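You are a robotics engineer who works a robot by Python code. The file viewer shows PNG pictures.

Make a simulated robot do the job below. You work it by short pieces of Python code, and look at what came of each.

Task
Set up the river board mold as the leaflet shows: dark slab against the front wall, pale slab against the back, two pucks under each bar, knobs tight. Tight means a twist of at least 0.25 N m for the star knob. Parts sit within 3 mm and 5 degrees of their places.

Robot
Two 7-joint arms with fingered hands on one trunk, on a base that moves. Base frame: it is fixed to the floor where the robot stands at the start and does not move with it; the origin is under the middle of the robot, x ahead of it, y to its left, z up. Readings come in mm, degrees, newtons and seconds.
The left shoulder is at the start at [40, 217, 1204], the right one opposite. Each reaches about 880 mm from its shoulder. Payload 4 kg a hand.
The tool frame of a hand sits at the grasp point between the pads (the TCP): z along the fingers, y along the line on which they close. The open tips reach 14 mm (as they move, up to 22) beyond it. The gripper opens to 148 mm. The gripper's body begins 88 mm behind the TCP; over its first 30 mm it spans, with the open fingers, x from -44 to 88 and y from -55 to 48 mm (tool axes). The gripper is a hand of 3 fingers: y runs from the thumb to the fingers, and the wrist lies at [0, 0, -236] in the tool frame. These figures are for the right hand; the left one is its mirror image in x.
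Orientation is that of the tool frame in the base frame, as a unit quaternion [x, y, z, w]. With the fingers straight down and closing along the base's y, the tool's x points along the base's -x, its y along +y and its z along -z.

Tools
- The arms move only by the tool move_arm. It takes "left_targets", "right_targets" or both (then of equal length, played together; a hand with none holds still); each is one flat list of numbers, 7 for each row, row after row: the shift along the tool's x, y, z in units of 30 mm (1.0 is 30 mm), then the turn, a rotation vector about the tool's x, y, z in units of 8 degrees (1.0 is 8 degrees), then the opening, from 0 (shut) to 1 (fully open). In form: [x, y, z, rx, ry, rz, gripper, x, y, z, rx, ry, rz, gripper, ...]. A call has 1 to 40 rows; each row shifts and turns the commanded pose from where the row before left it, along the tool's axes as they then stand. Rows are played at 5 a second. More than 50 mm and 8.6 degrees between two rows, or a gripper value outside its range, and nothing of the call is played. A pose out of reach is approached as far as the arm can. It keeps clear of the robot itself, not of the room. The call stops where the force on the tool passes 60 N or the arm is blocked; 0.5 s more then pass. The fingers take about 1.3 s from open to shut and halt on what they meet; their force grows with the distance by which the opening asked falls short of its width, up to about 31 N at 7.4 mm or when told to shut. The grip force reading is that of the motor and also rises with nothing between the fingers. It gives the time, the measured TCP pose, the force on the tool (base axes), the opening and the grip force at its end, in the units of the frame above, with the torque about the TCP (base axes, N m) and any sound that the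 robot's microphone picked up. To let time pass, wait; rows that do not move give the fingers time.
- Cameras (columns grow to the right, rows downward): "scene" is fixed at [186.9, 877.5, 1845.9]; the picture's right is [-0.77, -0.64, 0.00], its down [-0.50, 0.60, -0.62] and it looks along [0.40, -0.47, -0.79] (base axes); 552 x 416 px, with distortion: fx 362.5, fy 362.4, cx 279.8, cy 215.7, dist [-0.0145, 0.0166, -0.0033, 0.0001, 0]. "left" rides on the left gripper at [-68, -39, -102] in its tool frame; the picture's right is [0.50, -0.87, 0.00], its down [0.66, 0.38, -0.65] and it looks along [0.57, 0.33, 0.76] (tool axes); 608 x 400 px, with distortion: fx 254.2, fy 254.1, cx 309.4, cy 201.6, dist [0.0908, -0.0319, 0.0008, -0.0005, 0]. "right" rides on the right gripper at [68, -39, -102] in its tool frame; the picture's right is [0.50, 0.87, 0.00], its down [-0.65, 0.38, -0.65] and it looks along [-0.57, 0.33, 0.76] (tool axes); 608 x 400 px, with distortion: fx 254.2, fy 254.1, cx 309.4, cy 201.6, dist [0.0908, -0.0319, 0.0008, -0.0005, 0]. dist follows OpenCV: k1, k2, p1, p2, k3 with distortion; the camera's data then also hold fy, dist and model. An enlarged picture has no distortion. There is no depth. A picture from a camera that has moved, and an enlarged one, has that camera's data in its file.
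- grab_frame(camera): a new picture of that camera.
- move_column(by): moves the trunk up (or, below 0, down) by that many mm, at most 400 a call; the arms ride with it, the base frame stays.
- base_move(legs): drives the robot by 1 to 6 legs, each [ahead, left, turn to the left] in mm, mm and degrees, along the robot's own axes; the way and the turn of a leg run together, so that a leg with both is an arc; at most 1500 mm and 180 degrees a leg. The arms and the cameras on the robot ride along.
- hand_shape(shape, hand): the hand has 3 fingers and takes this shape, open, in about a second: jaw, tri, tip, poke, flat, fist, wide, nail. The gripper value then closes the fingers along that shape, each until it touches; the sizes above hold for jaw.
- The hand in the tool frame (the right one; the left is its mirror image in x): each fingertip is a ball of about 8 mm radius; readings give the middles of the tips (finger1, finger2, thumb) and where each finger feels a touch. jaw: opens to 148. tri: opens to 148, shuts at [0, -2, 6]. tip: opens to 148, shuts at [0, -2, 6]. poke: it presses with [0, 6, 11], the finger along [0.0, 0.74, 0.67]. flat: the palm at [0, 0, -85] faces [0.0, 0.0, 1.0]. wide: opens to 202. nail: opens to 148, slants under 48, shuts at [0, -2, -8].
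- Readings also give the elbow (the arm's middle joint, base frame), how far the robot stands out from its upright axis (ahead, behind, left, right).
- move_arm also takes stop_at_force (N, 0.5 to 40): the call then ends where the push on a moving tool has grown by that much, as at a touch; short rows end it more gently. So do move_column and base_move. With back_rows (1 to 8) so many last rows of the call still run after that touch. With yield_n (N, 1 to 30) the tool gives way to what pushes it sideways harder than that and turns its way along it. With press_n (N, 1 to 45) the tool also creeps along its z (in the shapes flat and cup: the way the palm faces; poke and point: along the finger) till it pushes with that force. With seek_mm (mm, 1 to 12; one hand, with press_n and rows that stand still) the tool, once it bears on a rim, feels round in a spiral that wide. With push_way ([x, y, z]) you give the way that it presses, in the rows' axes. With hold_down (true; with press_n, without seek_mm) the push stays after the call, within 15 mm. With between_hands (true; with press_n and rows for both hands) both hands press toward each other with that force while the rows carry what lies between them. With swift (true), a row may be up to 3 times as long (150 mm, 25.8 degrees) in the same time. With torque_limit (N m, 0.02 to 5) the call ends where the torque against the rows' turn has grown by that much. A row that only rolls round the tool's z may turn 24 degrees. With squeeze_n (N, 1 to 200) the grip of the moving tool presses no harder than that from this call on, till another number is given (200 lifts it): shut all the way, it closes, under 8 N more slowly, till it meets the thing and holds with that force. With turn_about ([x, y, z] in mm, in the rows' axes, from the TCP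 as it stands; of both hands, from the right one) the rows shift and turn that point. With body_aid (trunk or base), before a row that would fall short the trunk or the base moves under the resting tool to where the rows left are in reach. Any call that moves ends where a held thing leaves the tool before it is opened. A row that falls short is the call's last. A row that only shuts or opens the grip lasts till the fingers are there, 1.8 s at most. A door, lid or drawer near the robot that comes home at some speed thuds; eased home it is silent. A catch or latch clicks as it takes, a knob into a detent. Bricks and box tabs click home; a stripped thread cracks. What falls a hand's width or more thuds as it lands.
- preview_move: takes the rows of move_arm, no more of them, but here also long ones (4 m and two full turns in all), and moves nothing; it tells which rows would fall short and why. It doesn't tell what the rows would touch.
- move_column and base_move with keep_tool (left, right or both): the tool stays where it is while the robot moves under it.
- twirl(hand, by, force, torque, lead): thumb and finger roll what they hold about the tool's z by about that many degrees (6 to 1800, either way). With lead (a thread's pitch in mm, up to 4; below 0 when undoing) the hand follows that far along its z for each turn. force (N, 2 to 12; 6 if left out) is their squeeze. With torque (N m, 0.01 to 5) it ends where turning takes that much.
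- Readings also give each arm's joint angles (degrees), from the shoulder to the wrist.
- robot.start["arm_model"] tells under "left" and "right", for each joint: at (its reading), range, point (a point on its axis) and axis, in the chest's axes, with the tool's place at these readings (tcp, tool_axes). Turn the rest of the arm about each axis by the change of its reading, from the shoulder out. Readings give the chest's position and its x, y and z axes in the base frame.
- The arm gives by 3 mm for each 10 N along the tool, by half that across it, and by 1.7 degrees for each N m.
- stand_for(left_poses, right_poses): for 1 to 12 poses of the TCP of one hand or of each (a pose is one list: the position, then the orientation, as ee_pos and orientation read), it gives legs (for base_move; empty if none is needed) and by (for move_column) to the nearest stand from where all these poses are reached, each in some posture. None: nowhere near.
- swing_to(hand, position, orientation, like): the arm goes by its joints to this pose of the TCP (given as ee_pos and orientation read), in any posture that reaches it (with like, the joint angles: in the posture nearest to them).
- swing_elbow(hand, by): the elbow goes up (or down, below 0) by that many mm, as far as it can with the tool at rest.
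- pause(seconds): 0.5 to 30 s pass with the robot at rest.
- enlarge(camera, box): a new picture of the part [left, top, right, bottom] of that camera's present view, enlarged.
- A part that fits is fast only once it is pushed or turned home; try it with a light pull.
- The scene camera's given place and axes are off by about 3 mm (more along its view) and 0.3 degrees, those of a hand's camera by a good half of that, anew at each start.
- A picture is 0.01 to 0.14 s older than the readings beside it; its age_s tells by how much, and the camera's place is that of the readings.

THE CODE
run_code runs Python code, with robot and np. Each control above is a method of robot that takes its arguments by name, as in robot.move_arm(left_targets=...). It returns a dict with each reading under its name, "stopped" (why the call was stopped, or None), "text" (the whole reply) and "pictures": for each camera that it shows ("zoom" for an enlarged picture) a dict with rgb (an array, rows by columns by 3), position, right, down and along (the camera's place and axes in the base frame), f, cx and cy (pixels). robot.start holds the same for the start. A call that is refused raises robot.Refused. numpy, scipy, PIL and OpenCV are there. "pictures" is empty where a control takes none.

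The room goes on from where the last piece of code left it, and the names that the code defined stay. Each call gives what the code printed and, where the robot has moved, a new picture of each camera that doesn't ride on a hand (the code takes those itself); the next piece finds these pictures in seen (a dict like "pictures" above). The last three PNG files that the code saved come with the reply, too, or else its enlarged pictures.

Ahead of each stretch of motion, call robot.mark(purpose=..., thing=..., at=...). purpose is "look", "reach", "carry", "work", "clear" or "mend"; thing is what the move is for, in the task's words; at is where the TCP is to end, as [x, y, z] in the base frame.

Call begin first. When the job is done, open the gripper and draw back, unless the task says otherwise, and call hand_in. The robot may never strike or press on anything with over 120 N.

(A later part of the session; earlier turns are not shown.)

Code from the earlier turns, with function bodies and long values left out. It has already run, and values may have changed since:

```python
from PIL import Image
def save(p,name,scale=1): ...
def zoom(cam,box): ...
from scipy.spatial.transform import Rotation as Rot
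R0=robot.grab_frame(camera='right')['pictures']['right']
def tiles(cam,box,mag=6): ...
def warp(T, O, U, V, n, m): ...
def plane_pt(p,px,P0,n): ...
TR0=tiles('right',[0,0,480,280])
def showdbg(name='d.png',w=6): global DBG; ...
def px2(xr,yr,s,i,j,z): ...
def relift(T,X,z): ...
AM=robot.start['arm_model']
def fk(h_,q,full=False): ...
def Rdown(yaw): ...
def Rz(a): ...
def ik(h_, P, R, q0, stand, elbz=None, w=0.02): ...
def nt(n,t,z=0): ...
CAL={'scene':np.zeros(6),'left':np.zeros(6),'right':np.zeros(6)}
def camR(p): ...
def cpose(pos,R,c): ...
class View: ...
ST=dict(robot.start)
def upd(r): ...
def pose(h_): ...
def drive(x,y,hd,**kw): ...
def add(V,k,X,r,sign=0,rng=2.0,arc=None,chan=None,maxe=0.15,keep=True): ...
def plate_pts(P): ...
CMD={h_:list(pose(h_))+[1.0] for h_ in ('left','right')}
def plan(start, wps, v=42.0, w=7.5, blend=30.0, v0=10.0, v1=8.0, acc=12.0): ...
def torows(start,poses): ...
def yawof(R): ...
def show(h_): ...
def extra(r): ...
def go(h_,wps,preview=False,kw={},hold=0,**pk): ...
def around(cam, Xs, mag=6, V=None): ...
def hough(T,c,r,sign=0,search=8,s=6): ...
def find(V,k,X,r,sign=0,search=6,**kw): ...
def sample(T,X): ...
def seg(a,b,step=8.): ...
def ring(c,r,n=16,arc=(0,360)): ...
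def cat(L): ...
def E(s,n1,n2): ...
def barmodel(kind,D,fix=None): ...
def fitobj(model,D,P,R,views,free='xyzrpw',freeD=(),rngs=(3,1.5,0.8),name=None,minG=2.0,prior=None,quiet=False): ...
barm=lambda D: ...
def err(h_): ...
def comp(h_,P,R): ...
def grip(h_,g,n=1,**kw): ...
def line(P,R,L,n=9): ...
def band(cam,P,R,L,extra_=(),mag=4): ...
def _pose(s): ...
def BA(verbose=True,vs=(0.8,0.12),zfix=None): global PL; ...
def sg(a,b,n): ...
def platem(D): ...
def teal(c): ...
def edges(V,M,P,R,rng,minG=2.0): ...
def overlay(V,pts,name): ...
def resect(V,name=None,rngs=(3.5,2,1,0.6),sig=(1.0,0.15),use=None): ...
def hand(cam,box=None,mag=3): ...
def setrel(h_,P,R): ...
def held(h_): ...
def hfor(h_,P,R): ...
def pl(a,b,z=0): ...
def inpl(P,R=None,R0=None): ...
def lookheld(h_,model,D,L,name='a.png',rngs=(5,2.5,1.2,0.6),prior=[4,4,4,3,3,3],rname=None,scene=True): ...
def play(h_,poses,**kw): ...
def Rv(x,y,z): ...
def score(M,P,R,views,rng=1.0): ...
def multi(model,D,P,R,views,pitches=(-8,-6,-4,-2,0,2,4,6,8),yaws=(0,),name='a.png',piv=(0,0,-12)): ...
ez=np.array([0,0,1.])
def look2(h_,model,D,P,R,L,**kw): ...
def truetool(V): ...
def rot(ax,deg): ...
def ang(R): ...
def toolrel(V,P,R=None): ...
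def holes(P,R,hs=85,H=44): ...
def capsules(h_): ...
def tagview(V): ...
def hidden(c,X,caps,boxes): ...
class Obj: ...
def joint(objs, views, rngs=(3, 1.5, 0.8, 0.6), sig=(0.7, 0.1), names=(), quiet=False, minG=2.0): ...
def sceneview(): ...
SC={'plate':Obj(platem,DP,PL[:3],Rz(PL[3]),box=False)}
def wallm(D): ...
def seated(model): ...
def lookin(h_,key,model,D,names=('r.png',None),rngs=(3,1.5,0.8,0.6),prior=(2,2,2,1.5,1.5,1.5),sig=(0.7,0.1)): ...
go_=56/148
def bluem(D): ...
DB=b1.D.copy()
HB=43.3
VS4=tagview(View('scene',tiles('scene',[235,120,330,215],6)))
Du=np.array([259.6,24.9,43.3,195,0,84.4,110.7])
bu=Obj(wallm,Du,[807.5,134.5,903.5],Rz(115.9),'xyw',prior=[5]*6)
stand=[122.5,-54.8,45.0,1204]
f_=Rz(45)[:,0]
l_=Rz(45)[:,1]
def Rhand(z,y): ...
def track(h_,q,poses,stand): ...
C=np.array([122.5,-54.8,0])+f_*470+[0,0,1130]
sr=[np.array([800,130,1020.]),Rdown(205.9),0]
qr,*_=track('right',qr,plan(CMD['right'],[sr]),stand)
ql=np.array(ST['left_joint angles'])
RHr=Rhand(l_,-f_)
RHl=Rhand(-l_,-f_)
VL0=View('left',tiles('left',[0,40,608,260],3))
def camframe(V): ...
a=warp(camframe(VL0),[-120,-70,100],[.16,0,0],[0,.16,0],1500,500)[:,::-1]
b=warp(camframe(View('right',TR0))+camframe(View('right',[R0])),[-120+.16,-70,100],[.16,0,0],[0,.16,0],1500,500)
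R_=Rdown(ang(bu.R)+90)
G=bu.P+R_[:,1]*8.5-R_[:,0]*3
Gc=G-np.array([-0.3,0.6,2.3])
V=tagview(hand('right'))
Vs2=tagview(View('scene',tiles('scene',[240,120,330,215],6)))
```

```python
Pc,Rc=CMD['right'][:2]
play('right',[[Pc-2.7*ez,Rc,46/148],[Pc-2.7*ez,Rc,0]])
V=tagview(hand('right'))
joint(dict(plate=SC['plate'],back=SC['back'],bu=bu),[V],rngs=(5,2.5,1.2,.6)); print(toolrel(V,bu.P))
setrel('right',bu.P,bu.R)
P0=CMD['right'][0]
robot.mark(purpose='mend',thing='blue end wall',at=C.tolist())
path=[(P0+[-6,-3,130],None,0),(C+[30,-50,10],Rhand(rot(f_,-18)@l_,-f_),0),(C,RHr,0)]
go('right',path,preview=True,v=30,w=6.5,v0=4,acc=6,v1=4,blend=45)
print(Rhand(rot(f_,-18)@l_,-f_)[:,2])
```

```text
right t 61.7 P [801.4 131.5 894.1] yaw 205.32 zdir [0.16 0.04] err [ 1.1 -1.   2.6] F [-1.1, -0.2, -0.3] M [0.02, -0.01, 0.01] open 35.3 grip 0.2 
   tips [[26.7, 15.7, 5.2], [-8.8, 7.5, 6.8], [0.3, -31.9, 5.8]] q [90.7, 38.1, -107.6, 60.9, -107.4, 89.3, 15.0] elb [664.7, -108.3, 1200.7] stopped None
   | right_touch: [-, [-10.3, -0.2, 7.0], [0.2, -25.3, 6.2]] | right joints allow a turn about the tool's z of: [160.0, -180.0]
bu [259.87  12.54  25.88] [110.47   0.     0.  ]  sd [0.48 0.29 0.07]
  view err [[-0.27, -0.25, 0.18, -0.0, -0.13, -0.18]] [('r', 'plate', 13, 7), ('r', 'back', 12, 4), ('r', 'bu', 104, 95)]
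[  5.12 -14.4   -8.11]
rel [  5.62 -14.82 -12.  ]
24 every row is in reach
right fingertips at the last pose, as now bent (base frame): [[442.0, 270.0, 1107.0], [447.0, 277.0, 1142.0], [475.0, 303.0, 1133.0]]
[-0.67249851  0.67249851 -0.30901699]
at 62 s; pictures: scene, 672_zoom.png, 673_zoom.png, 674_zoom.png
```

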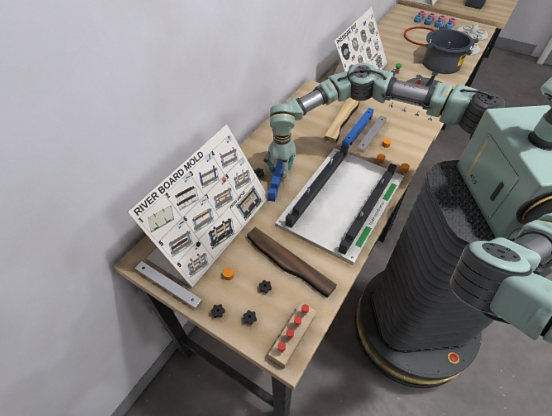

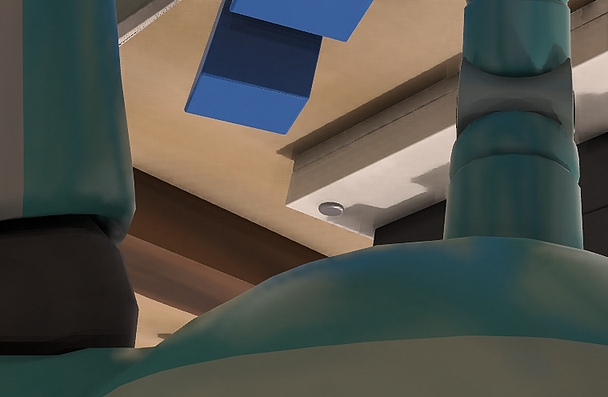

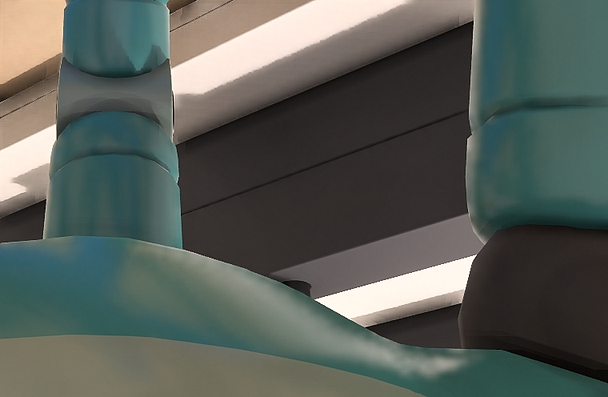

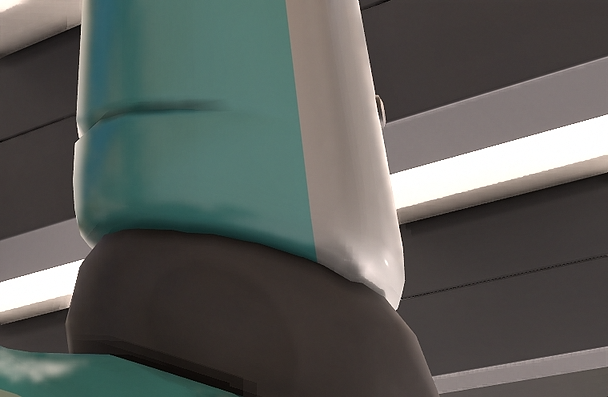

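```python
r=grip('right',0,n=3)
save(robot.grab_frame(camera='right')['pictures']['right'],'r.png',2)
```

```text
right t 63.4 P [801.8 130.6 894.8] yaw 205.32 zdir [0.16 0.04] err [ 1.5 -1.9  3.3] F [0.9, 0.1, -0.2] M [0.02, -0.01, 0.01] open 30.1 grip 31.2 
   tips [[12.5, 5.0, 0.1], [3.4, 7.0, 2.0], [-0.5, -28.9, 5.6]] q [90.7, 38.2, -107.6, 61.2, -107.5, 89.3, 15.2] elb [662.4, -110.3, 1198.4] stopped None
   | left_mean force: [-0.06, 0.05, 0.26] | right_mean force: [-0.47, 0.2, 0.18] | right_touch: [-, [4.9, 4.5, 3.1], [1.0, -22.8, 4.7]] | right joints allow a turn about the tool's z of: [160.0, -180.0]
at 63 s; pictures: scene, r.png
```

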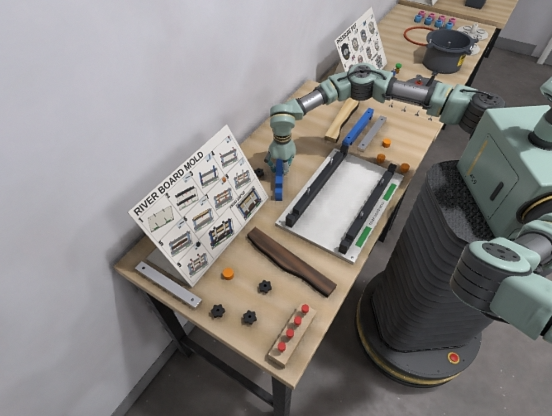

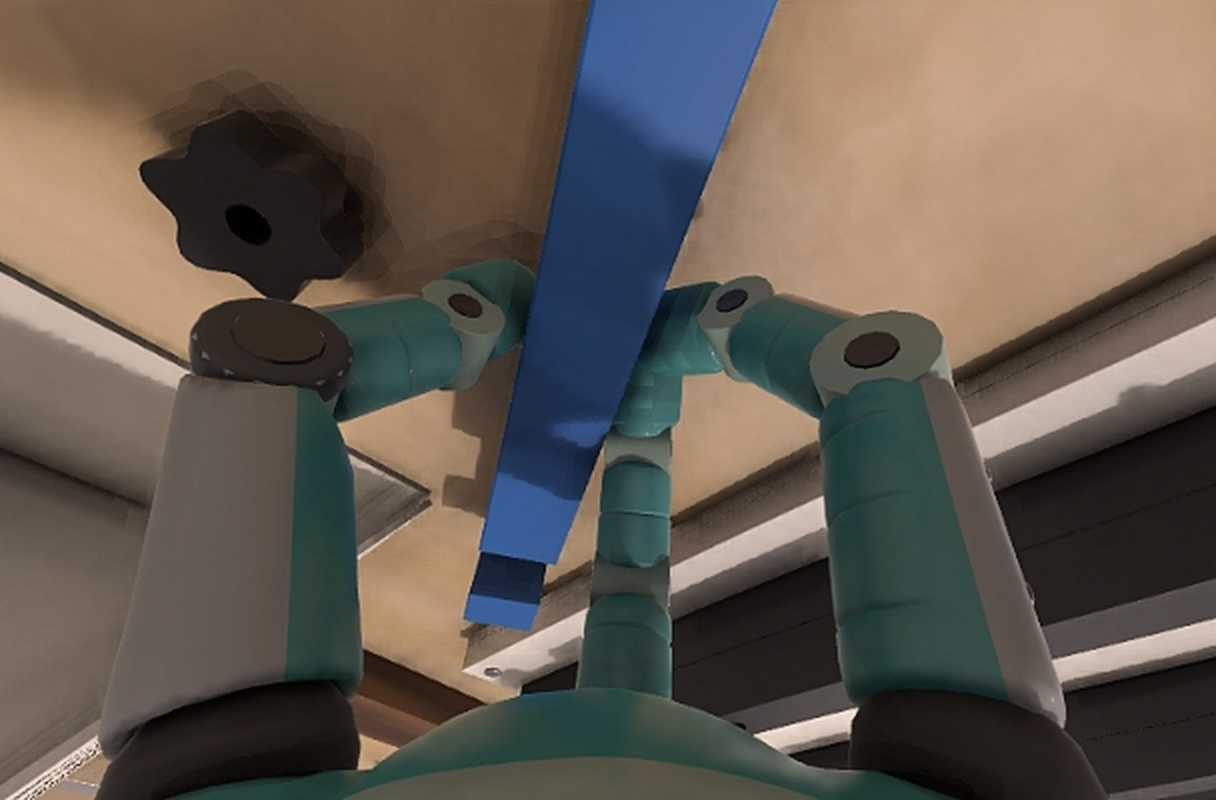

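```python
V=tagview(hand('right')); Vs2=tagview(View('scene',tiles('scene',[240,120,330,215],6)))
best=[]
Pc,Rc=CMD['right'][:2]
for yw in (9,11,13,15,17):
    R=Rz(115.5+yw); P=Pc+Rc@np.array([2.5,-9.5,0])-R[:,0]*3; P[2]=903.5
    o=Obj(wallm,Du,P,R,'xyw',prior=[6]*6); V.fixed=True
    joint(dict(bu=o),[V,Vs2],rngs=(6,3,1.5),quiet=True); best.append((score(wallm(Du),o.P,o.R,[V,Vs2]),o))
best.sort(key=lambda x:-x[0]); print([round(b[0]) for b in best]); bu=best[0][1]; V.fixed=False; bu.free='xyzrpw'; bu.prior=np.array([2,2,.5,1,1,2])
joint(dict(plate=SC['plate'],back=SC['back'],bu=bu),[V,Vs2],rngs=(1.5,.8,.6),names=('r.png',)); print(toolrel(V,bu.P),bu.P,ang(bu.R))
setrel('right',bu.P,bu.R)
```

```text
[106, 106, 106, 106, 106]
bu [260.55   8.83  26.53] [120.73  -0.16   1.98]  sd [0.13 0.07 0.21 0.14 0.1  0.04]
  view err [[0.72, -0.4, 0.78, -0.05, -0.02, 0.0]] [('r', 'plate', 15, 15), ('r', 'back', 14, 10), ('r', 'bu', 72, 66), ('s', 'plate', 39, 38), ('s', 'back', 52, 33), ('s', 'bu', 89, 75)]
[  8.39 -14.16  -9.68] [817.24298456 130.19845094 904.1511574 ] 128.70466722015092
rel [  9.36 -14.34 -12.65]
at 63 s; pictures: r.png
```

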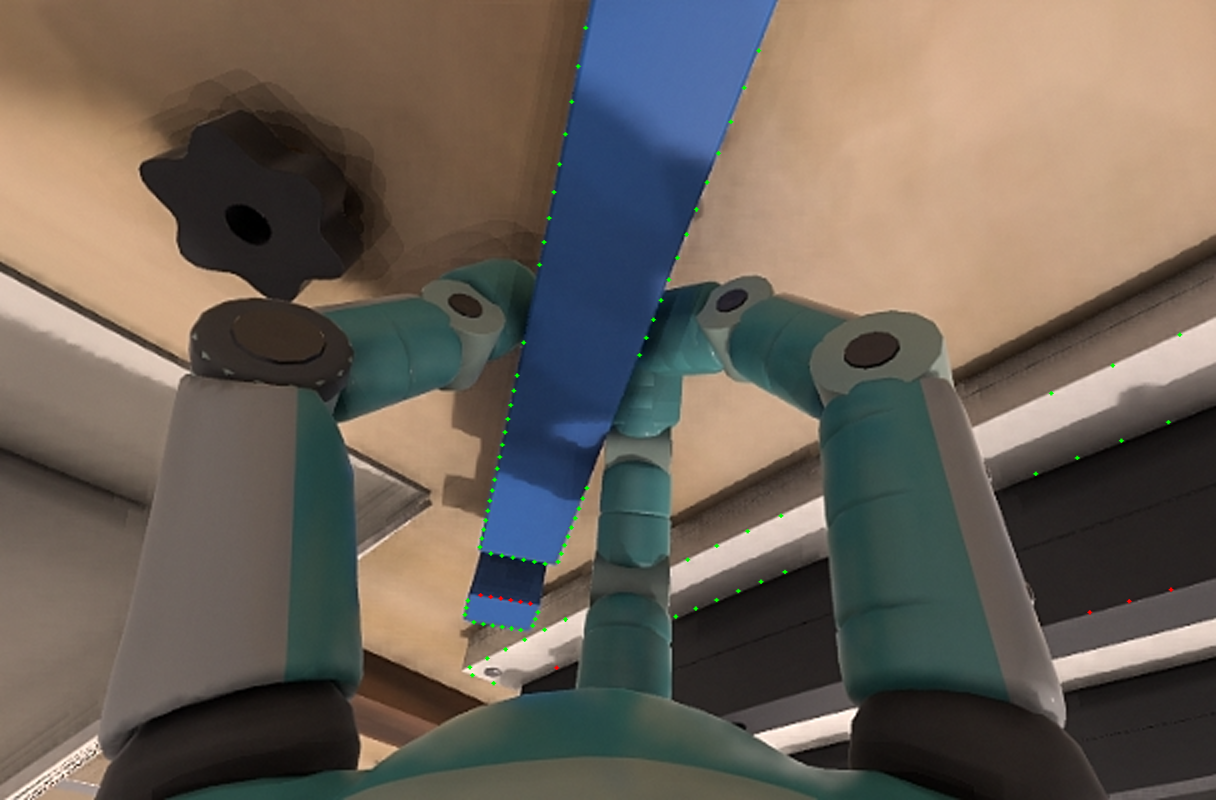

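```python
Rbu=np.stack([ez,-f_,-l_],1); Pt,Rt=hfor('right',C-l_*21.6,Rbu); P0=CMD['right'][0]
r=go('right',[(P0+[-1,-1,20],None,0)],v=8,v0=3,v1=6,acc=3,hold=1)
tips=np.array(ST['right_fingertips'])
if r['stopped'] is None and ST['right_grip_force']>27 and ST['right_opening']>25 and ST['right_wrist_force'][2]<-1:
    path=[(P0+[-8,-4,125],None,0),(Pt+[35,-35,5],rot(f_,-15)@Rt,0),(Pt,Rt,0)]
    go('right',path,v=28,w=6,v0=6,acc=6,v1=4,blend=45)
save(robot.grab_frame(camera='right')['pictures']['right'],'r.png',2)
```

```text
right t 64.8 P [802.6 130.1 916.3] yaw 205.32 zdir [ 0. -0.] err [ 3.3 -1.4  4.8] F [-1.1, 0.4, -1.7] M [-0.02, 0.06, -0.02] open 29.7 grip 30.8 
   tips [[12.5, 5.0, 0.1], [3.4, 7.0, 2.0], [-0.5, -28.9, 5.6]] q [93.2, 38.8, -108.0, 62.5, -107.5, 91.6, 14.7] elb [664.4, -112.3, 1209.3] stopped None
   | right_touch: [-, [4.3, 3.6, 2.9], [1.1, -24.1, 4.2]] | right joints allow a turn about the tool's z of: [160.0, -180.0]
right t 69.7 P [ 453.4  262.3 1146.6] yaw 222.69 zdir [-38.93  42.04] err [ 0.6 -1.2  4.3] F [-0.1, -0.4, -1.8] M [-0.03, 0.0, -0.02] open 29.6 grip 31.3 
   tips [[13.0, 5.1, -0.6], [3.5, 6.0, 1.7], [-0.5, -28.9, 5.6]] q [62.2, 47.0, -60.9, 113.6, -49.4, 36.3, 32.8] elb [652.3, -181.9, 1088.0] stopped None
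   | right_touch: [-, [4.6, 3.5, 3.8], [0.5, -23.6, 5.6]] | right joints allow a turn about the tool's z of: [240.0, -210.0]
at 70 s; pictures: scene, r.png
```

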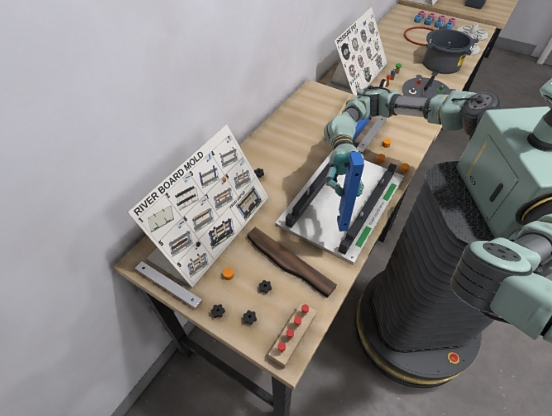

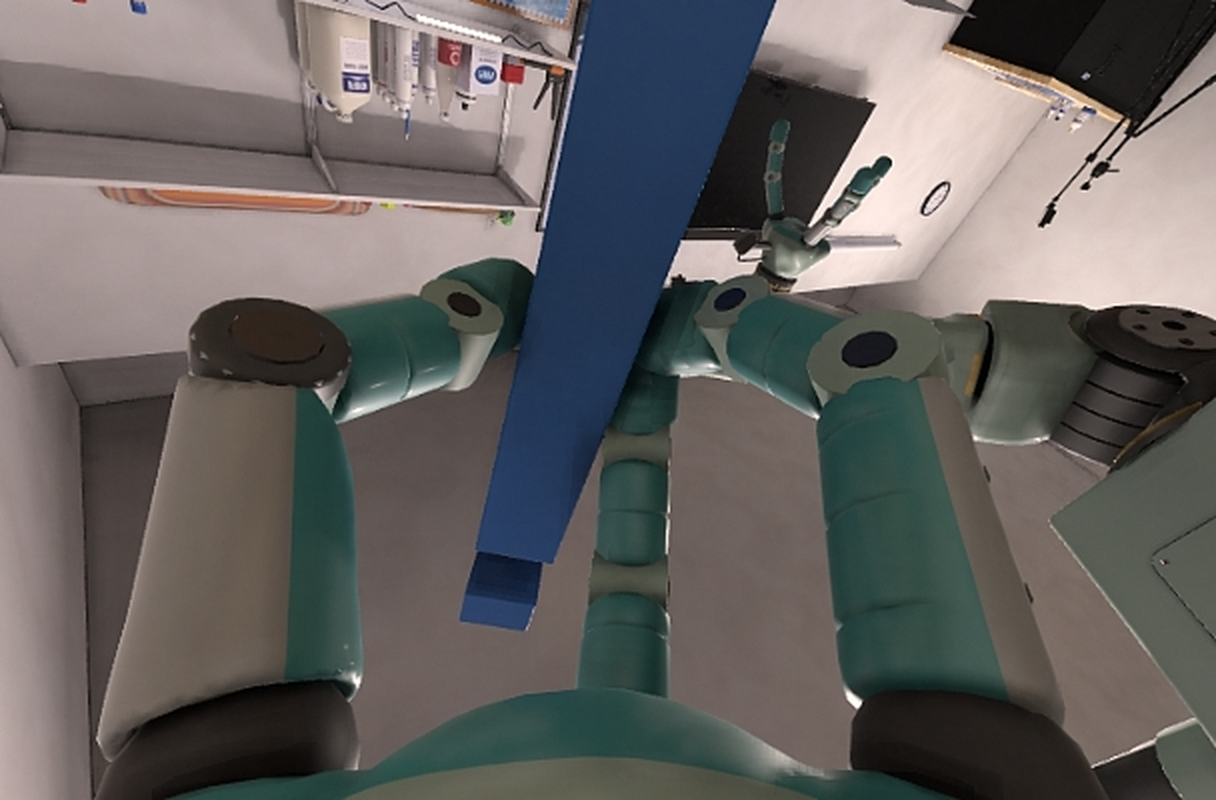

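```python
V=tagview(hand('right')); P,R=held('right'); Vs2=tagview(View('scene',tiles('scene',[315,140,385,240],6)))
bu=Obj(wallm,Du,P,R,'xyzrpw',prior=[3,3,3,3,3,3]); joint(dict(bu=bu),[V,Vs2],rngs=(5,2.5,1.2,.6)); setrel('right',bu.P,bu.R)
Pbl=bu.P-bu.R[:,2]*HB; Rbl=bu.R@Rv(180,0,0)   # the same wall in its right-side-up frame
print(Pbl,Rbl.T.round(3))
RHl=Rhand(-Rbl[:,2],-Rbl[:,1]); print(RHl.T.round(3))
Gl=Pbl+RHl[:,2]*7+RHl[:,1]*8.5
S_=Gl-RHl[:,2]*85
q1,e,el=ik('left',S_,RHl,np.array([60,42,-58,108,-54,44,16.]),stand,w=0.005); print(q1.round(),e,el)
q0=np.array(ST['left_joint angles']); Rb=Rz(45); c0=np.array([122.5,-54.8,1204])+Rb@np.array([9,3,0])
for t in np.linspace(0,1,11):
    p,r_,pts,_=fk('left',q0+t*(q1-q0),True); p=Rb@p+c0; print(round(t,1),p.round(),(Rb@r_[:,2]).round(2),'elbow',(Rb@pts[3]+c0).round(),'dist to wall',round(np.linalg.norm((p-C)[:2])))
```

```text
bu [-65.77 189.75 260.06] [106.4  -89.81  19.93]  sd [0.63 0.19 0.52 0.11 0.06 0.03]
  view err [[-0.4, 0.95, -0.97, -0.04, -0.02, 0.0]] [('r', 'bu', 66, 51), ('s', 'bu', 122, 114)]
rel [  1.78 -13.03 -10.55]
[ 438.75330637  295.11312802 1137.54098579] [[-0.001  0.003  1.   ]
 [ 0.716  0.698 -0.001]
 [-0.698  0.716 -0.003]]
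[[-0.001  0.003  1.   ]
 [-0.716 -0.698  0.001]
 [ 0.698 -0.716  0.003]]
[ 50.  52. -45. 105. -50.  61.   5.] 0.0004979248424017339 [ -52.71548497  465.49000936 1067.39421857]
0.0 [-156.  487. 1179.] [ 0.  0. -1.] elbow [ 111.  448. 1349.] dist to wall 646
0.1 [-210.  422. 1221.] [-0.27 -0.22 -0.94] elbow [ 104.  463. 1317.] dist to wall 680
0.2 [-228.  360. 1288.] [-0.47 -0.45 -0.76] elbow [  94.  475. 1285.] dist to wall 688
0.3 [-206.  309. 1364.] [-0.55 -0.67 -0.5 ] elbow [  83.  484. 1254.] dist to wall 662
0.4 [-145.  277. 1434.] [-0.51 -0.83 -0.22] elbow [  70.  489. 1223.] dist to wall 599
0.5 [ -51.  264. 1481.] [-0.36 -0.93  0.04] elbow [  56.  492. 1192.] dist to wall 506
0.6 [  60.  270. 1492.] [-0.13 -0.96  0.23] elbow [  39.  492. 1163.] dist to wall 395
0.7 [ 175.  289. 1459.] [ 0.13 -0.94  0.32] elbow [  19.  489. 1135.] dist to wall 280
0.8 [ 275.  313. 1384.] [ 0.38 -0.88  0.3 ] elbow [  -2.  484. 1109.] dist to wall 183
0.9 [ 346.  334. 1272.] [ 0.58 -0.79  0.18] elbow [ -26.  476. 1086.] dist to wall 123
1.0 [ 378.  345. 1137.] [ 0.7  -0.72  0.  ] elbow [ -53.  465. 1067.] dist to wall 102
at 70 s; pictures: 719_zoom.png, 721_zoom.png, 722_zoom.png
```

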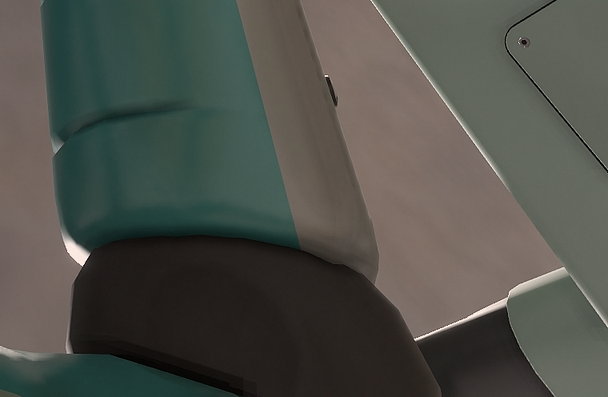

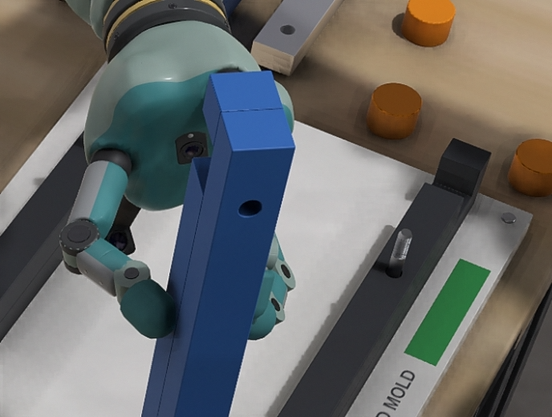

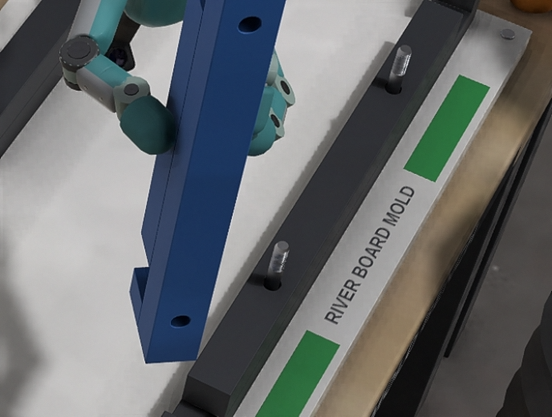

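```python
Gl=Gl-ez*5; S_=Gl-RHl[:,2]*130
q1,e,el=ik('left',S_,RHl,q1,stand,w=0.005); print(q1.round(),e,el)
robot.mark(purpose='mend',thing='blue end wall',at=Gl.tolist())
try:
    r=upd(robot.swing_to(hand='left',position=S_.tolist(),orientation=Rot.from_matrix(RHl).as_quat().tolist(),like=q1.tolist()))
    CMD['left']=[S_.copy(),RHl.copy(),1.0]; show('left'); show('right'); extra(r)
    save(robot.grab_frame(camera='left')['pictures']['left'],'l.png',2)
except robot.Refused as ex: print('refused',ex)
```

```text
[ 47.  55. -41. 101. -49.  69.  -2.] 7.98740842807769e-05 [ -77.12561035  461.90506186 1070.27781957]
refused it found no way there; nothing moved
at 70 s; pictures: scene
```

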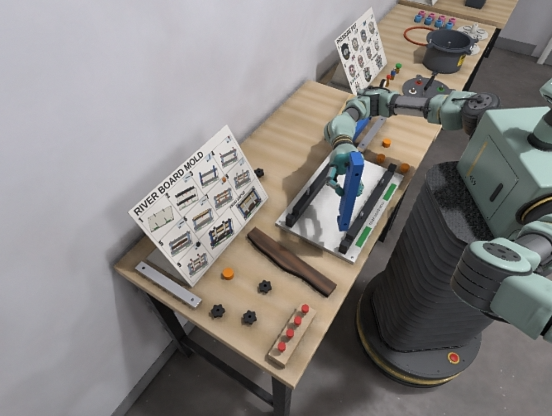

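```python
lo,hi=np.array(AM['left']['range']).T
def segstats(a,b,n=9):
    PP=[];EL=[]
    for t in np.linspace(0,1,n):
        p,r_,pts,_=fk('left',a+t*(b-a),True); PP.append(p); EL.append(pts[3])
    PP=np.array(PP); d=PP[-1]-PP[0]; t=np.clip((PP-PP[0])@d/(d@d+1e-9),0,1)
    dev=np.linalg.norm(PP-PP[0]-t[:,None]*d,axis=1).max(); sink=min(PP[0,2],PP[-1,2])-PP[:,2].min()
    return dev,sink,np.linalg.norm(np.diff(PP,axis=0),axis=1).sum(),PP,np.array(EL)
Gs=Gl-RHl[:,2]*110
# other postures that reach the same pose in one swing?
for ezl in (1000,1070,1150,1250,1330,1400,1450):
    qq,e,el=ik('left',Gs,RHl,q1,stand,elbz=ezl,w=0.002); s=segstats(q0,qq); print(ezl,qq.round(),round(e,1),el.round(),np.round(s[:3]))
from scipy.optimize import minimize
qf,e,el=ik('left',Gs,RHl,q1,stand,elbz=1120,w=0.002)
def cost(qm):
    a=segstats(q0,qm);b=segstats(qm,qf)
    return a[2]+b[2]+5*sum(max(0,s[0]-130)+max(0,s[1]-25) for s in(a,b))+1.5*(np.linalg.norm(qm-q0)+np.linalg.norm(qf-qm))+5*np.maximum(0,np.maximum(lo+15-qm,qm-hi+15)).sum()
s=minimize(cost,(q0+qf)/2,method='Powell',options=dict(maxfev=1500)); qm=s.x
print(qm.round(),s.fun)
for a,b in((q0,qm),(qm,qf)):
    st=segstats(a,b); print(np.round(st[:3]),(st[3][::2]@Rb.T+c0).round().tolist(),(st[4][::4]@Rb.T+c0).round().tolist())
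```

```text
1000 [ 37.  41. -19. 103. -72.  80.  12.] 0.0 [ -29.  432. 1000.] [309.   0. 989.]
1070 [ 48.  54. -44. 103. -48.  65.   0.] 0.0 [ -68.  464. 1070.] [ 361.    0. 1101.]
1150 [ 72.  61. -79. 103. -22.  58. -19.] 0.0 [ -78.  484. 1150.] [ 421.    0. 1221.]
1250 [ 106.   57. -128.  103.    8.   62.  -50.] 0.0 [ -53.  490. 1250.] [ 489.    0. 1351.]
1330 [ 116.   51. -145.  103.   18.   69.  -63.] 0.1 [ -28.  485. 1291.] [ 508.    0. 1388.]
1400 [ 116.   51. -145.  103.   18.   69.  -63.] 0.2 [ -28.  485. 1291.] [ 508.    0. 1388.]
1450 [ 116.   51. -145.  103.   18.   69.  -63.] 0.3 [ -28.  485. 1291.] [ 508.    0. 1388.]
[ 22.  26.  15.  99. -30. 149.  44.] 1133.6868097317304
[ 69.   0. 232.] [[-156.0, 487.0, 1179.0], [-175.0, 443.0, 1196.0], [-151.0, 423.0, 1223.0], [-95.0, 419.0, 1223.0], [-32.0, 410.0, 1175.0]] [[111.0, 448.0, 1349.0], [109.0, 464.0, 1101.0], [-14.0, 354.0, 916.0]]
[125.   0. 499.] [[-32.0, 410.0, 1175.0], [93.0, 375.0, 1252.0], [212.0, 332.0, 1264.0], [308.0, 320.0, 1215.0], [361.0, 363.0, 1132.0]] [[-14.0, 354.0, 916.0], [-23.0, 445.0, 1019.0], [-78.0, 478.0, 1120.0]]
at 70 s; pictures: none, as the robot has not moved
```

```python
p,r_=fk('left',qm); pm=Rb@p+c0; Rm=Rb@r_; u_,_,v_=np.linalg.svd(Rm); Rm=u_@v_; print(pm,Rm[:,2])
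try:
    r=upd(robot.swing_to(hand='left',position=pm.tolist(),orientation=Rot.from_matrix(Rm).as_quat().tolist(),like=qm.tolist()))
    CMD['left']=[pm.copy(),Rm.copy(),1.0]; show('left'); extra(r)
    r=upd(robot.swing_to(hand='left',position=Gs.tolist(),orientation=Rot.from_matrix(RHl).as_quat().tolist(),like=qf.tolist()))
    CMD['left']=[Gs.copy(),RHl.copy(),1.0]; show('left'); show('right'); extra(r)
    save(robot.grab_frame(camera='left')['pictures']['left'],'l.png',2)
except robot.Refused as ex: print('refused',ex)
```

```text
[ -32.4264225   410.40131274 1175.47007093] [-0.59694463 -0.63497268  0.49037414]
refused it found no way there; nothing moved
at 70 s; pictures: scene
```

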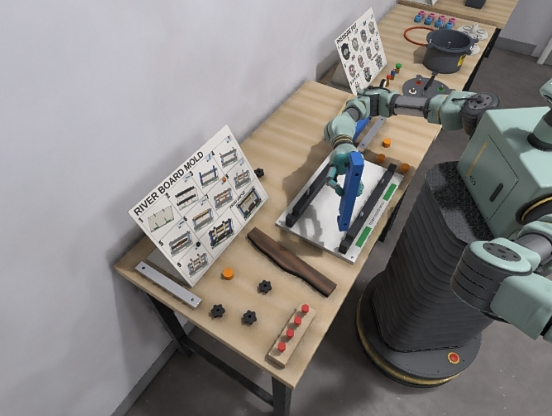

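```python
def segdist(p,a,b):
    d=b-a;t=np.clip((p-a)@d/(d@d),0,1);return np.linalg.norm(p-a-t*d)
def clear(q):
    p,r_,pts,_=fk('left',q,True); c=p-r_[:,2]*30
    box=lambda x:np.linalg.norm(np.maximum(np.abs(x[:2])-[205,150],0))
    return min(segdist(c,pts[1],pts[3])-250,box(c)-160,box(pts[3])-110,box(pts[5])-130)
def cost(qm):
    a=segstats(q0,qm,7);b=segstats(qm,qf,7); pen=0
    for u_,v_ in((q0,qm),(qm,qf)):
        for t in(.33,.66,1): pen+=max(0,-clear(u_+t*(v_-u_)))
    return a[2]+b[2]+5*sum(max(0,s[0]-130)+max(0,s[1]-25) for s in(a,b))+1.5*(np.linalg.norm(qm-q0)+np.linalg.norm(qf-qm))+5*np.maximum(0,np.maximum(lo+20-qm,qm-hi+20)).sum()+5*pen+8*max(0,qm[5]-115)
cands=[]
for x0 in ((q0+qf)/2,np.array([30,30,10,80,-30,90,50.]),np.array([110,30,-30,80,-60,110,60.]),np.array([60,30,20,50,-20,90,50.])):
    s=minimize(cost,x0,method='Powell',options=dict(maxfev=900)); cands.append(s.x)
    print(s.x.round(),round(s.fun),[np.round(segstats(a,b)[:3]).tolist() for a,b in((q0,s.x),(s.x,qf))],(Rb@fk('left',s.x)[0]+c0).round(),(Rb@fk('left',s.x)[1][:,2]).round(2))
```

```text
[  4.  12.  18. 117.  -6.  93.  39.] 1199 [[98.0, 0.0, 340.0], [126.0, 0.0, 463.0]] [  31.  388. 1201.] [-0.32 -0.22  0.92]
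[ 10.  12.  14. 113.  -9. 100.  40.] 1181 [[93.0, 0.0, 342.0], [130.0, 0.0, 454.0]] [  46.  392. 1199.] [-0.41 -0.27  0.87]
[ 23.  14.  10.  96. -43. 115.  38.] 1181 [[129.0, 0.0, 494.0], [99.0, 0.0, 308.0]] [ 168.  383. 1198.] [-0.11 -0.6   0.79]
[ 10.  14.  11. 114.  -6.  95.  38.] 1196 [[106.0, 0.0, 374.0], [127.0, 0.0, 442.0]] [  58.  397. 1219.] [-0.38 -0.24  0.89]
at 70 s; pictures: none, as the robot has not moved
```

```python
def pv(h_,wps,**pk):
    poses=plan(CMD[h_],wps,**pk); t=robot.preview_move(**{h_+'_targets':torows(CMD[h_],poses[:40])})['text']; return len(poses),t.split('\n')[0][:230]
og=60/148; P0=CMD['left'][0]
tests={'A':[([200,450,1100],Rdown(200),.7),(Gs,RHl,og)],
'B':[([100,520,1050],Rdown(180),.7),([330,430,1100],Rdown(225),.6),(Gs,RHl,og)],
'C':[([50,620,1150],Rhand(l_,-f_) if 0 else rot(l_,-45)@Rdown(180),.7),([330,520,1150],rot(l_,-70)@Rdown(225),.6),(Gs,RHl,og)],
'D':[([0,560,1150],rot(l_,-70)@Rdown(135),.7),([300,480,1150],Rhand(f_,-ez) if 0 else rot(l_,-85)@Rdown(200),.6),(Gs,RHl,og)]}
for k,w_ in tests.items(): print(k,pv('left',w_,v=46,w=8.3,blend=80))
for qm in cands[:3]:
    W=[]
    for a,b in((q0,qm),(qm,qf)):
        for t in (.25,.5,.75,1):
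            p,r_=fk('left',a+t*(b-a)); u_,_,v_=np.linalg.svd(Rb@r_); W.append((Rb@p+c0,u_@v_,.6))
    W[-1]=(Gs,RHl,og); print(pv('left',W,v=46,w=8.3,blend=40))
```

```text
A (23, 'left hand would fall short: row 9, 10, 11, 15, 16, 17, 18, 19, 20, 21, 22 (row 9: joint 2, 6 at its end (1 is at the shoulder); short by 11.0 mm and 2.0 degrees; another posture of the arm reaches the last pose; with body_aid the ')
B (26, 'left hand would fall short: row 10, 11, 12, 13, 14, 18, 19, 20, 21, 22, 23, 24 (row 10: joint 2, 6, 7 at its end (1 is at the shoulder); short by 7.0 mm and 1.0 degrees; another posture of the arm reaches the last pose; with body_')
C (31, 'left hand would fall short: row 14, 15, 16, 19, 20, 21, 22, 23, 24, 25, 26, 27, 28, 29 (row 14: joint 2, 6, 7 at its end (1 is at the shoulder); short by 28.0 mm and 5.0 degrees; another posture of the arm reaches the last pose; w')
D (36, 'left hand would fall short: row 13, 14, 15, 16, 17, 18, 19, 34, 35 (row 13: joint 4 at its end (1 is at the shoulder); short by 30.0 mm and 6.0 degrees; another posture of the arm reaches the last pose; with body_aid the robot loo')
(37, 'every row is in reach')
(36, 'every row is in reach')
(32, 'every row is in reach')
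at 70 s; pictures: scene
```

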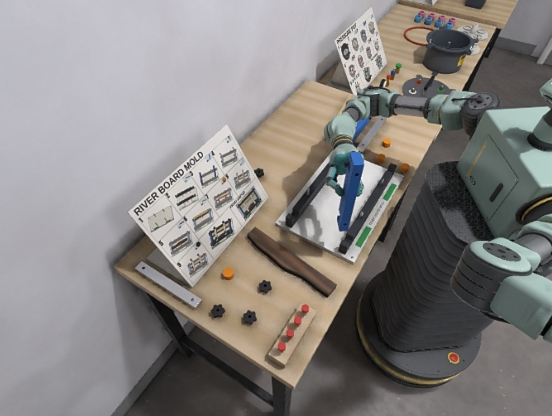

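```python
W=[(p,r_,1-(1-og)*(i+1)/len(W)) for i,(p,r_,_) in enumerate(W)]
r=go('left',W,v=46,w=8.3,blend=40); show('right')
VL=tagview(hand('left')); save(VL.full,'l.png',2)
```

```text
left t 77.6 P [ 360.8  361.3 1132.3] yaw 223.98 zdir [ 39.78 -41.23] err [ 0.1 -1.6  0.1] F [-0.8, -0.3, 0.0] M [0.02, -0.03, 0.0] open 59.2 grip 0.0 
   tips [[-33.1, 18.7, 6.3], [32.5, 18.9, 5.8], [0.0, -38.1, 6.1]] q [35.9, 14.6, 12.3, 103.4, -114.4, 122.6, 9.7] elb [92.2, 357.7, 936.8] stopped None
   | right_touch: [-, [4.4, 1.8, 4.4], [0.9, -25.1, 4.7]] | left joints allow a turn about the tool's z of: [180.0, -190.0]
right t 77.6 P [ 454.5  262.2 1147.3] yaw 222.74 zdir [-38.94  42.03] err [ 1.7 -1.3  5. ] F [0.5, 0.1, -2.3] M [-0.04, 0.01, -0.02] open 29.6 grip 31.0 
   tips [[12.2, 4.9, -0.2], [2.4, 4.9, 3.6], [-0.6, -29.3, 4.9]] q [61.7, 46.9, -60.9, 113.6, -49.4, 36.3, 32.2] elb [654.7, -185.6, 1089.0] stopped None
at 78 s; pictures: scene, l.png
```

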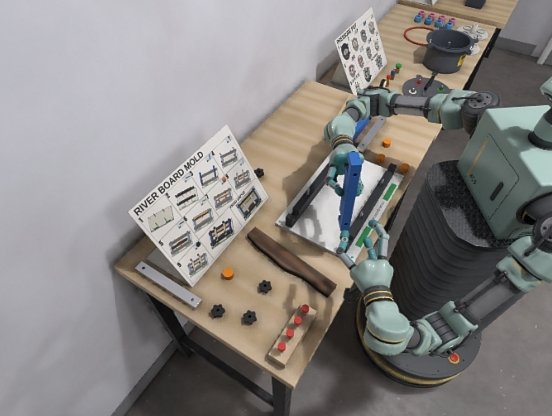

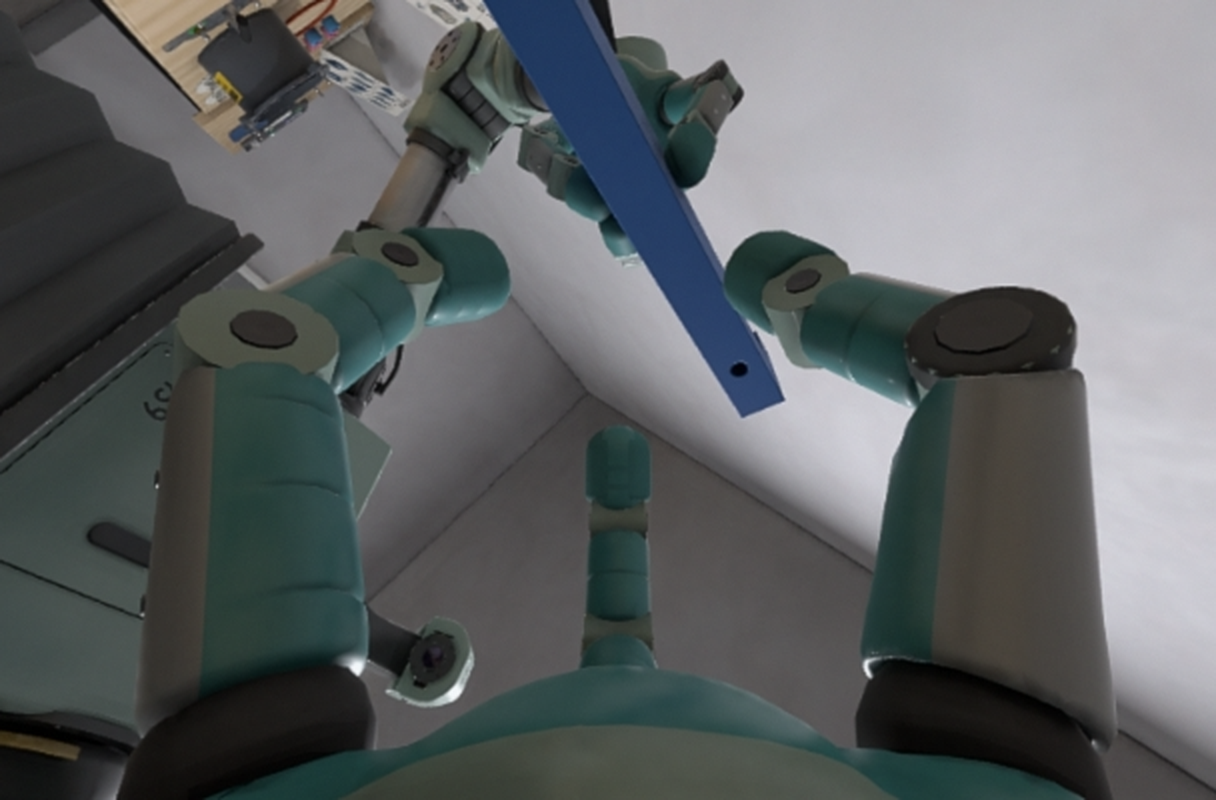

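```python
def truetool(V):
    pos,R=V.pose(); sx=1 if V.cam=='right' else -1
    Rc=camR(dict(right=[.5003,.8659*sx,0],down=[-.6541*sx,.3782,-.6551],along=[-.5673*sx,.3275,.7555]))
    Rt=R@Rc.T; return pos-Rt@np.array([68*sx,-39,-102.]),Rt
Vs2=tagview(View('scene',tiles('scene',[315,140,385,240],6))); VRr=tagview(hand('right'))
res=[]
for dz in (0,-4,-8):
    o=Obj(bluem,DB,Pbl+dz*ez,Rbl,'xyzrpw',prior=[5,5,5,3,3,3]); VL.err=np.zeros(6)
    joint(dict(b=o),[VL,Vs2],rngs=(6,3,1.5,.7),sig=(1.2,.2),quiet=True); res.append((score(bluem(DB),o.P,o.R,[VL,Vs2]),o,VL.err.copy())); print(res[-1][0],o.P,VL.err.round(2))
_,bl,VL.err=max(res,key=lambda x:x[0]); joint(dict(b=bl),[VL,Vs2],rngs=(1,.6),sig=(1.2,.2),names=('l.png',))
p,r_=truetool(VL); print('left true-cmd',p-CMD['left'][0],'wall in left tool',r_.T@(bl.P-p),(r_.T@bl.R).round(3))
P,R=pose('right'); print('wall in right tool',R.T@(bl.P-P))
```

```text
211.44815994048787 [ 441.0807175   292.10434396 1133.78712136] [ 0.62 -0.82 -0.81 -0.14 -0.04 -0.01]
211.55072992464562 [ 441.13512288  291.98154059 1133.63230735] [ 0.51 -0.92 -0.78 -0.12 -0.04 -0.02]
212.4001097913184 [ 441.18745616  291.86331139 1133.49230566] [ 0.46 -1.03 -0.75 -0.11 -0.06 -0.02]
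b [-89.48 221.15 255.95] [ 38.75 -88.06 -92.39]  sd [0.91 0.26 0.77 0.1  0.08 0.03]
  view err [[0.45, -0.97, -0.76, -0.12, -0.04, -0.0]] [('l', 'b', 72, 67), ('s', 'b', 137, 121)]
left true-cmd [-1.67116717 -0.0493694  -1.55559204] wall in left tool [  2.99422341  -9.95367239 108.01605267] [[ 0.999 -0.032 -0.002]
 [-0.032 -0.999  0.007]
 [-0.002 -0.007 -1.   ]]
wall in right tool [ 10.89633523 -13.17934671  30.95679714]
at 78 s; pictures: l.png
```

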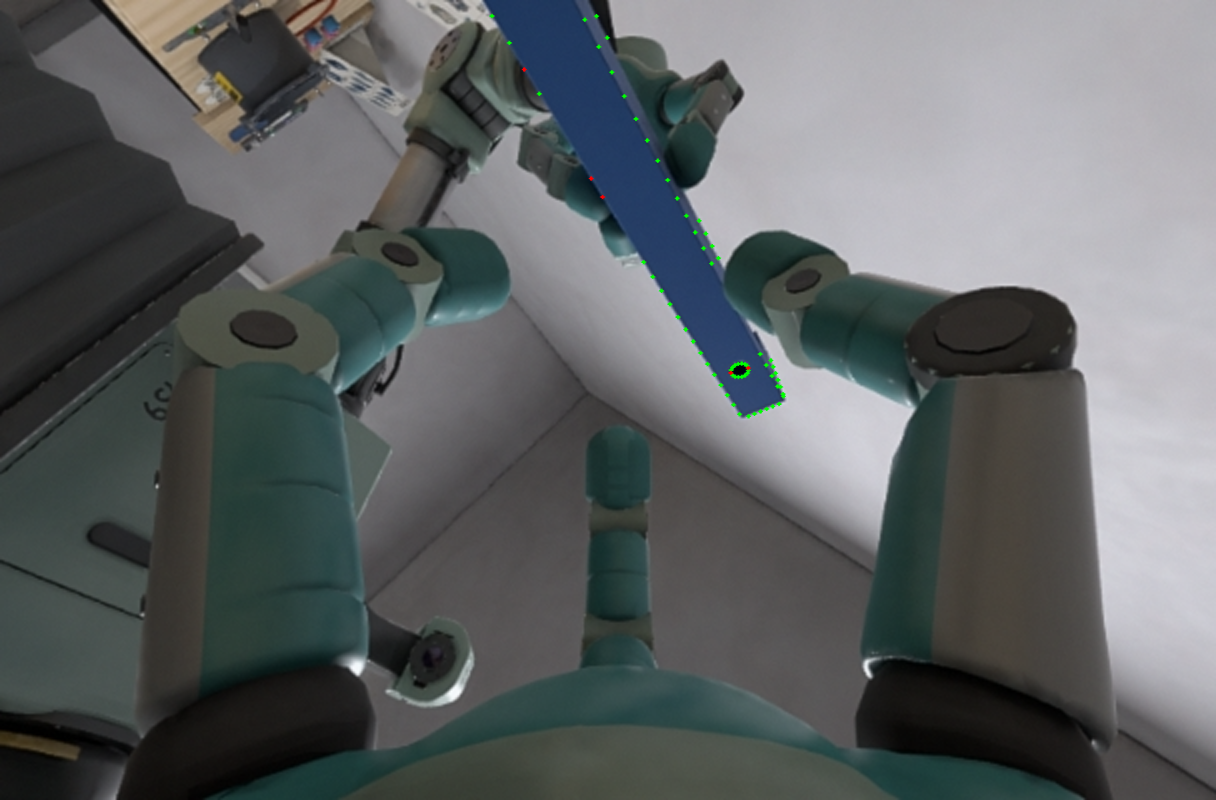

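```python
bias=p-CMD['left'][0]
Rg=Rhand(-bl.R[:,2],-bl.R[:,1]); Gl=bl.P-Rg@np.array([4,-8.5,-6.5])-bias
go('left',[(Gl-Rg[:,2]*16,Rg,54/148)],v=24,v1=6,acc=9)
r=go('left',[(Gl,Rg,54/148)],v=5,v0=5,v1=3,kw=dict(stop_at_force=5)); show('right')
VL=tagview(hand('left')); Vs2=tagview(View('scene',tiles('scene',[315,140,385,240],6)))
joint(dict(b=bl),[VL,Vs2],rngs=(3,1.5,.6),sig=(1.2,.2),names=('l.png',))
p,r_=truetool(VL); print('left true-cmd',p-CMD['left'][0],'wall in left tool',r_.T@(bl.P-p),(r_.T@bl.R).round(3))
save(zoom('scene',[320,160,385,215]),'s.png',2)
```

```text
left t 80.6 P [ 428.8  291.4 1131.3] yaw 224.13 zdir [ 39.89 -41.13] err [-1.2 -1.3 -0.1] F [0.4, -0.2, -0.4] M [0.04, 0.0, 0.0] open 53.7 grip 0.0 
   tips [[-31.1, 17.8, 5.5], [31.8, 17.1, 6.5], [-0.4, -34.8, 5.8]] q [35.4, 3.4, 5.7, 109.2, -123.3, 116.4, 17.6] elb [147.0, 312.3, 927.6] stopped None
   | right_touch: [-, [2.4, 1.9, 4.3], [1.0, -25.5, 4.9]] | left joints allow a turn about the tool's z of: [200.0, -180.0]
left t 82.0 P [ 442.5  279.6 1134.3] yaw 224.23 zdir [ 39.96 -41.06] err [ 1.3 -1.7  2.9] F [0.5, 0.7, -0.5] M [-0.01, 0.02, 0.02] open 53.7 grip 0.1 
   tips [[-31.1, 17.8, 5.5], [31.8, 17.1, 6.5], [-0.4, -34.8, 5.8]] q [35.5, 1.7, 4.1, 109.8, -124.6, 114.9, 18.8] elb [156.9, 302.3, 927.7] stopped None
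   | right_touch: [-, [3.1, 2.2, 4.5], [0.8, -24.5, 4.8]] | left joints allow a turn about the tool's z of: [200.0, -180.0]
right t 82.0 P [ 455.   261.8 1147.3] yaw 222.81 zdir [-39.    41.98] err [ 2.2 -1.7  5. ] F [-0.4, 0.6, -2.4] M [-0.03, -0.01, 0.01] open 29.6 grip 31.0 
   tips [[12.2, 4.9, -0.2], [2.4, 4.9, 3.6], [-0.6, -29.3, 4.9]] q [61.6, 46.9, -60.8, 113.6, -49.4, 36.3, 32.1] elb [654.7, -185.6, 1089.0] stopped None
b [-88.97 221.22 256.9 ] [ 43.78 -87.46 -97.48]  sd [0.88 0.24 0.76 0.13 0.14 0.05]
  view err [[-0.21, -0.59, -0.88, -0.19, 0.01, 0.03]] [('l', 'b', 87, 82), ('s', 'b', 86, 79)]
left true-cmd [ 0.22878271 -2.18900878  1.401561  ] wall in left tool [ 1.95773445 -9.15555708 -9.12775838] [[ 1.    -0.014 -0.008]
 [-0.014 -1.     0.   ]
 [-0.008 -0.    -1.   ]]
at 82 s; pictures: scene, l.png, s.png
```

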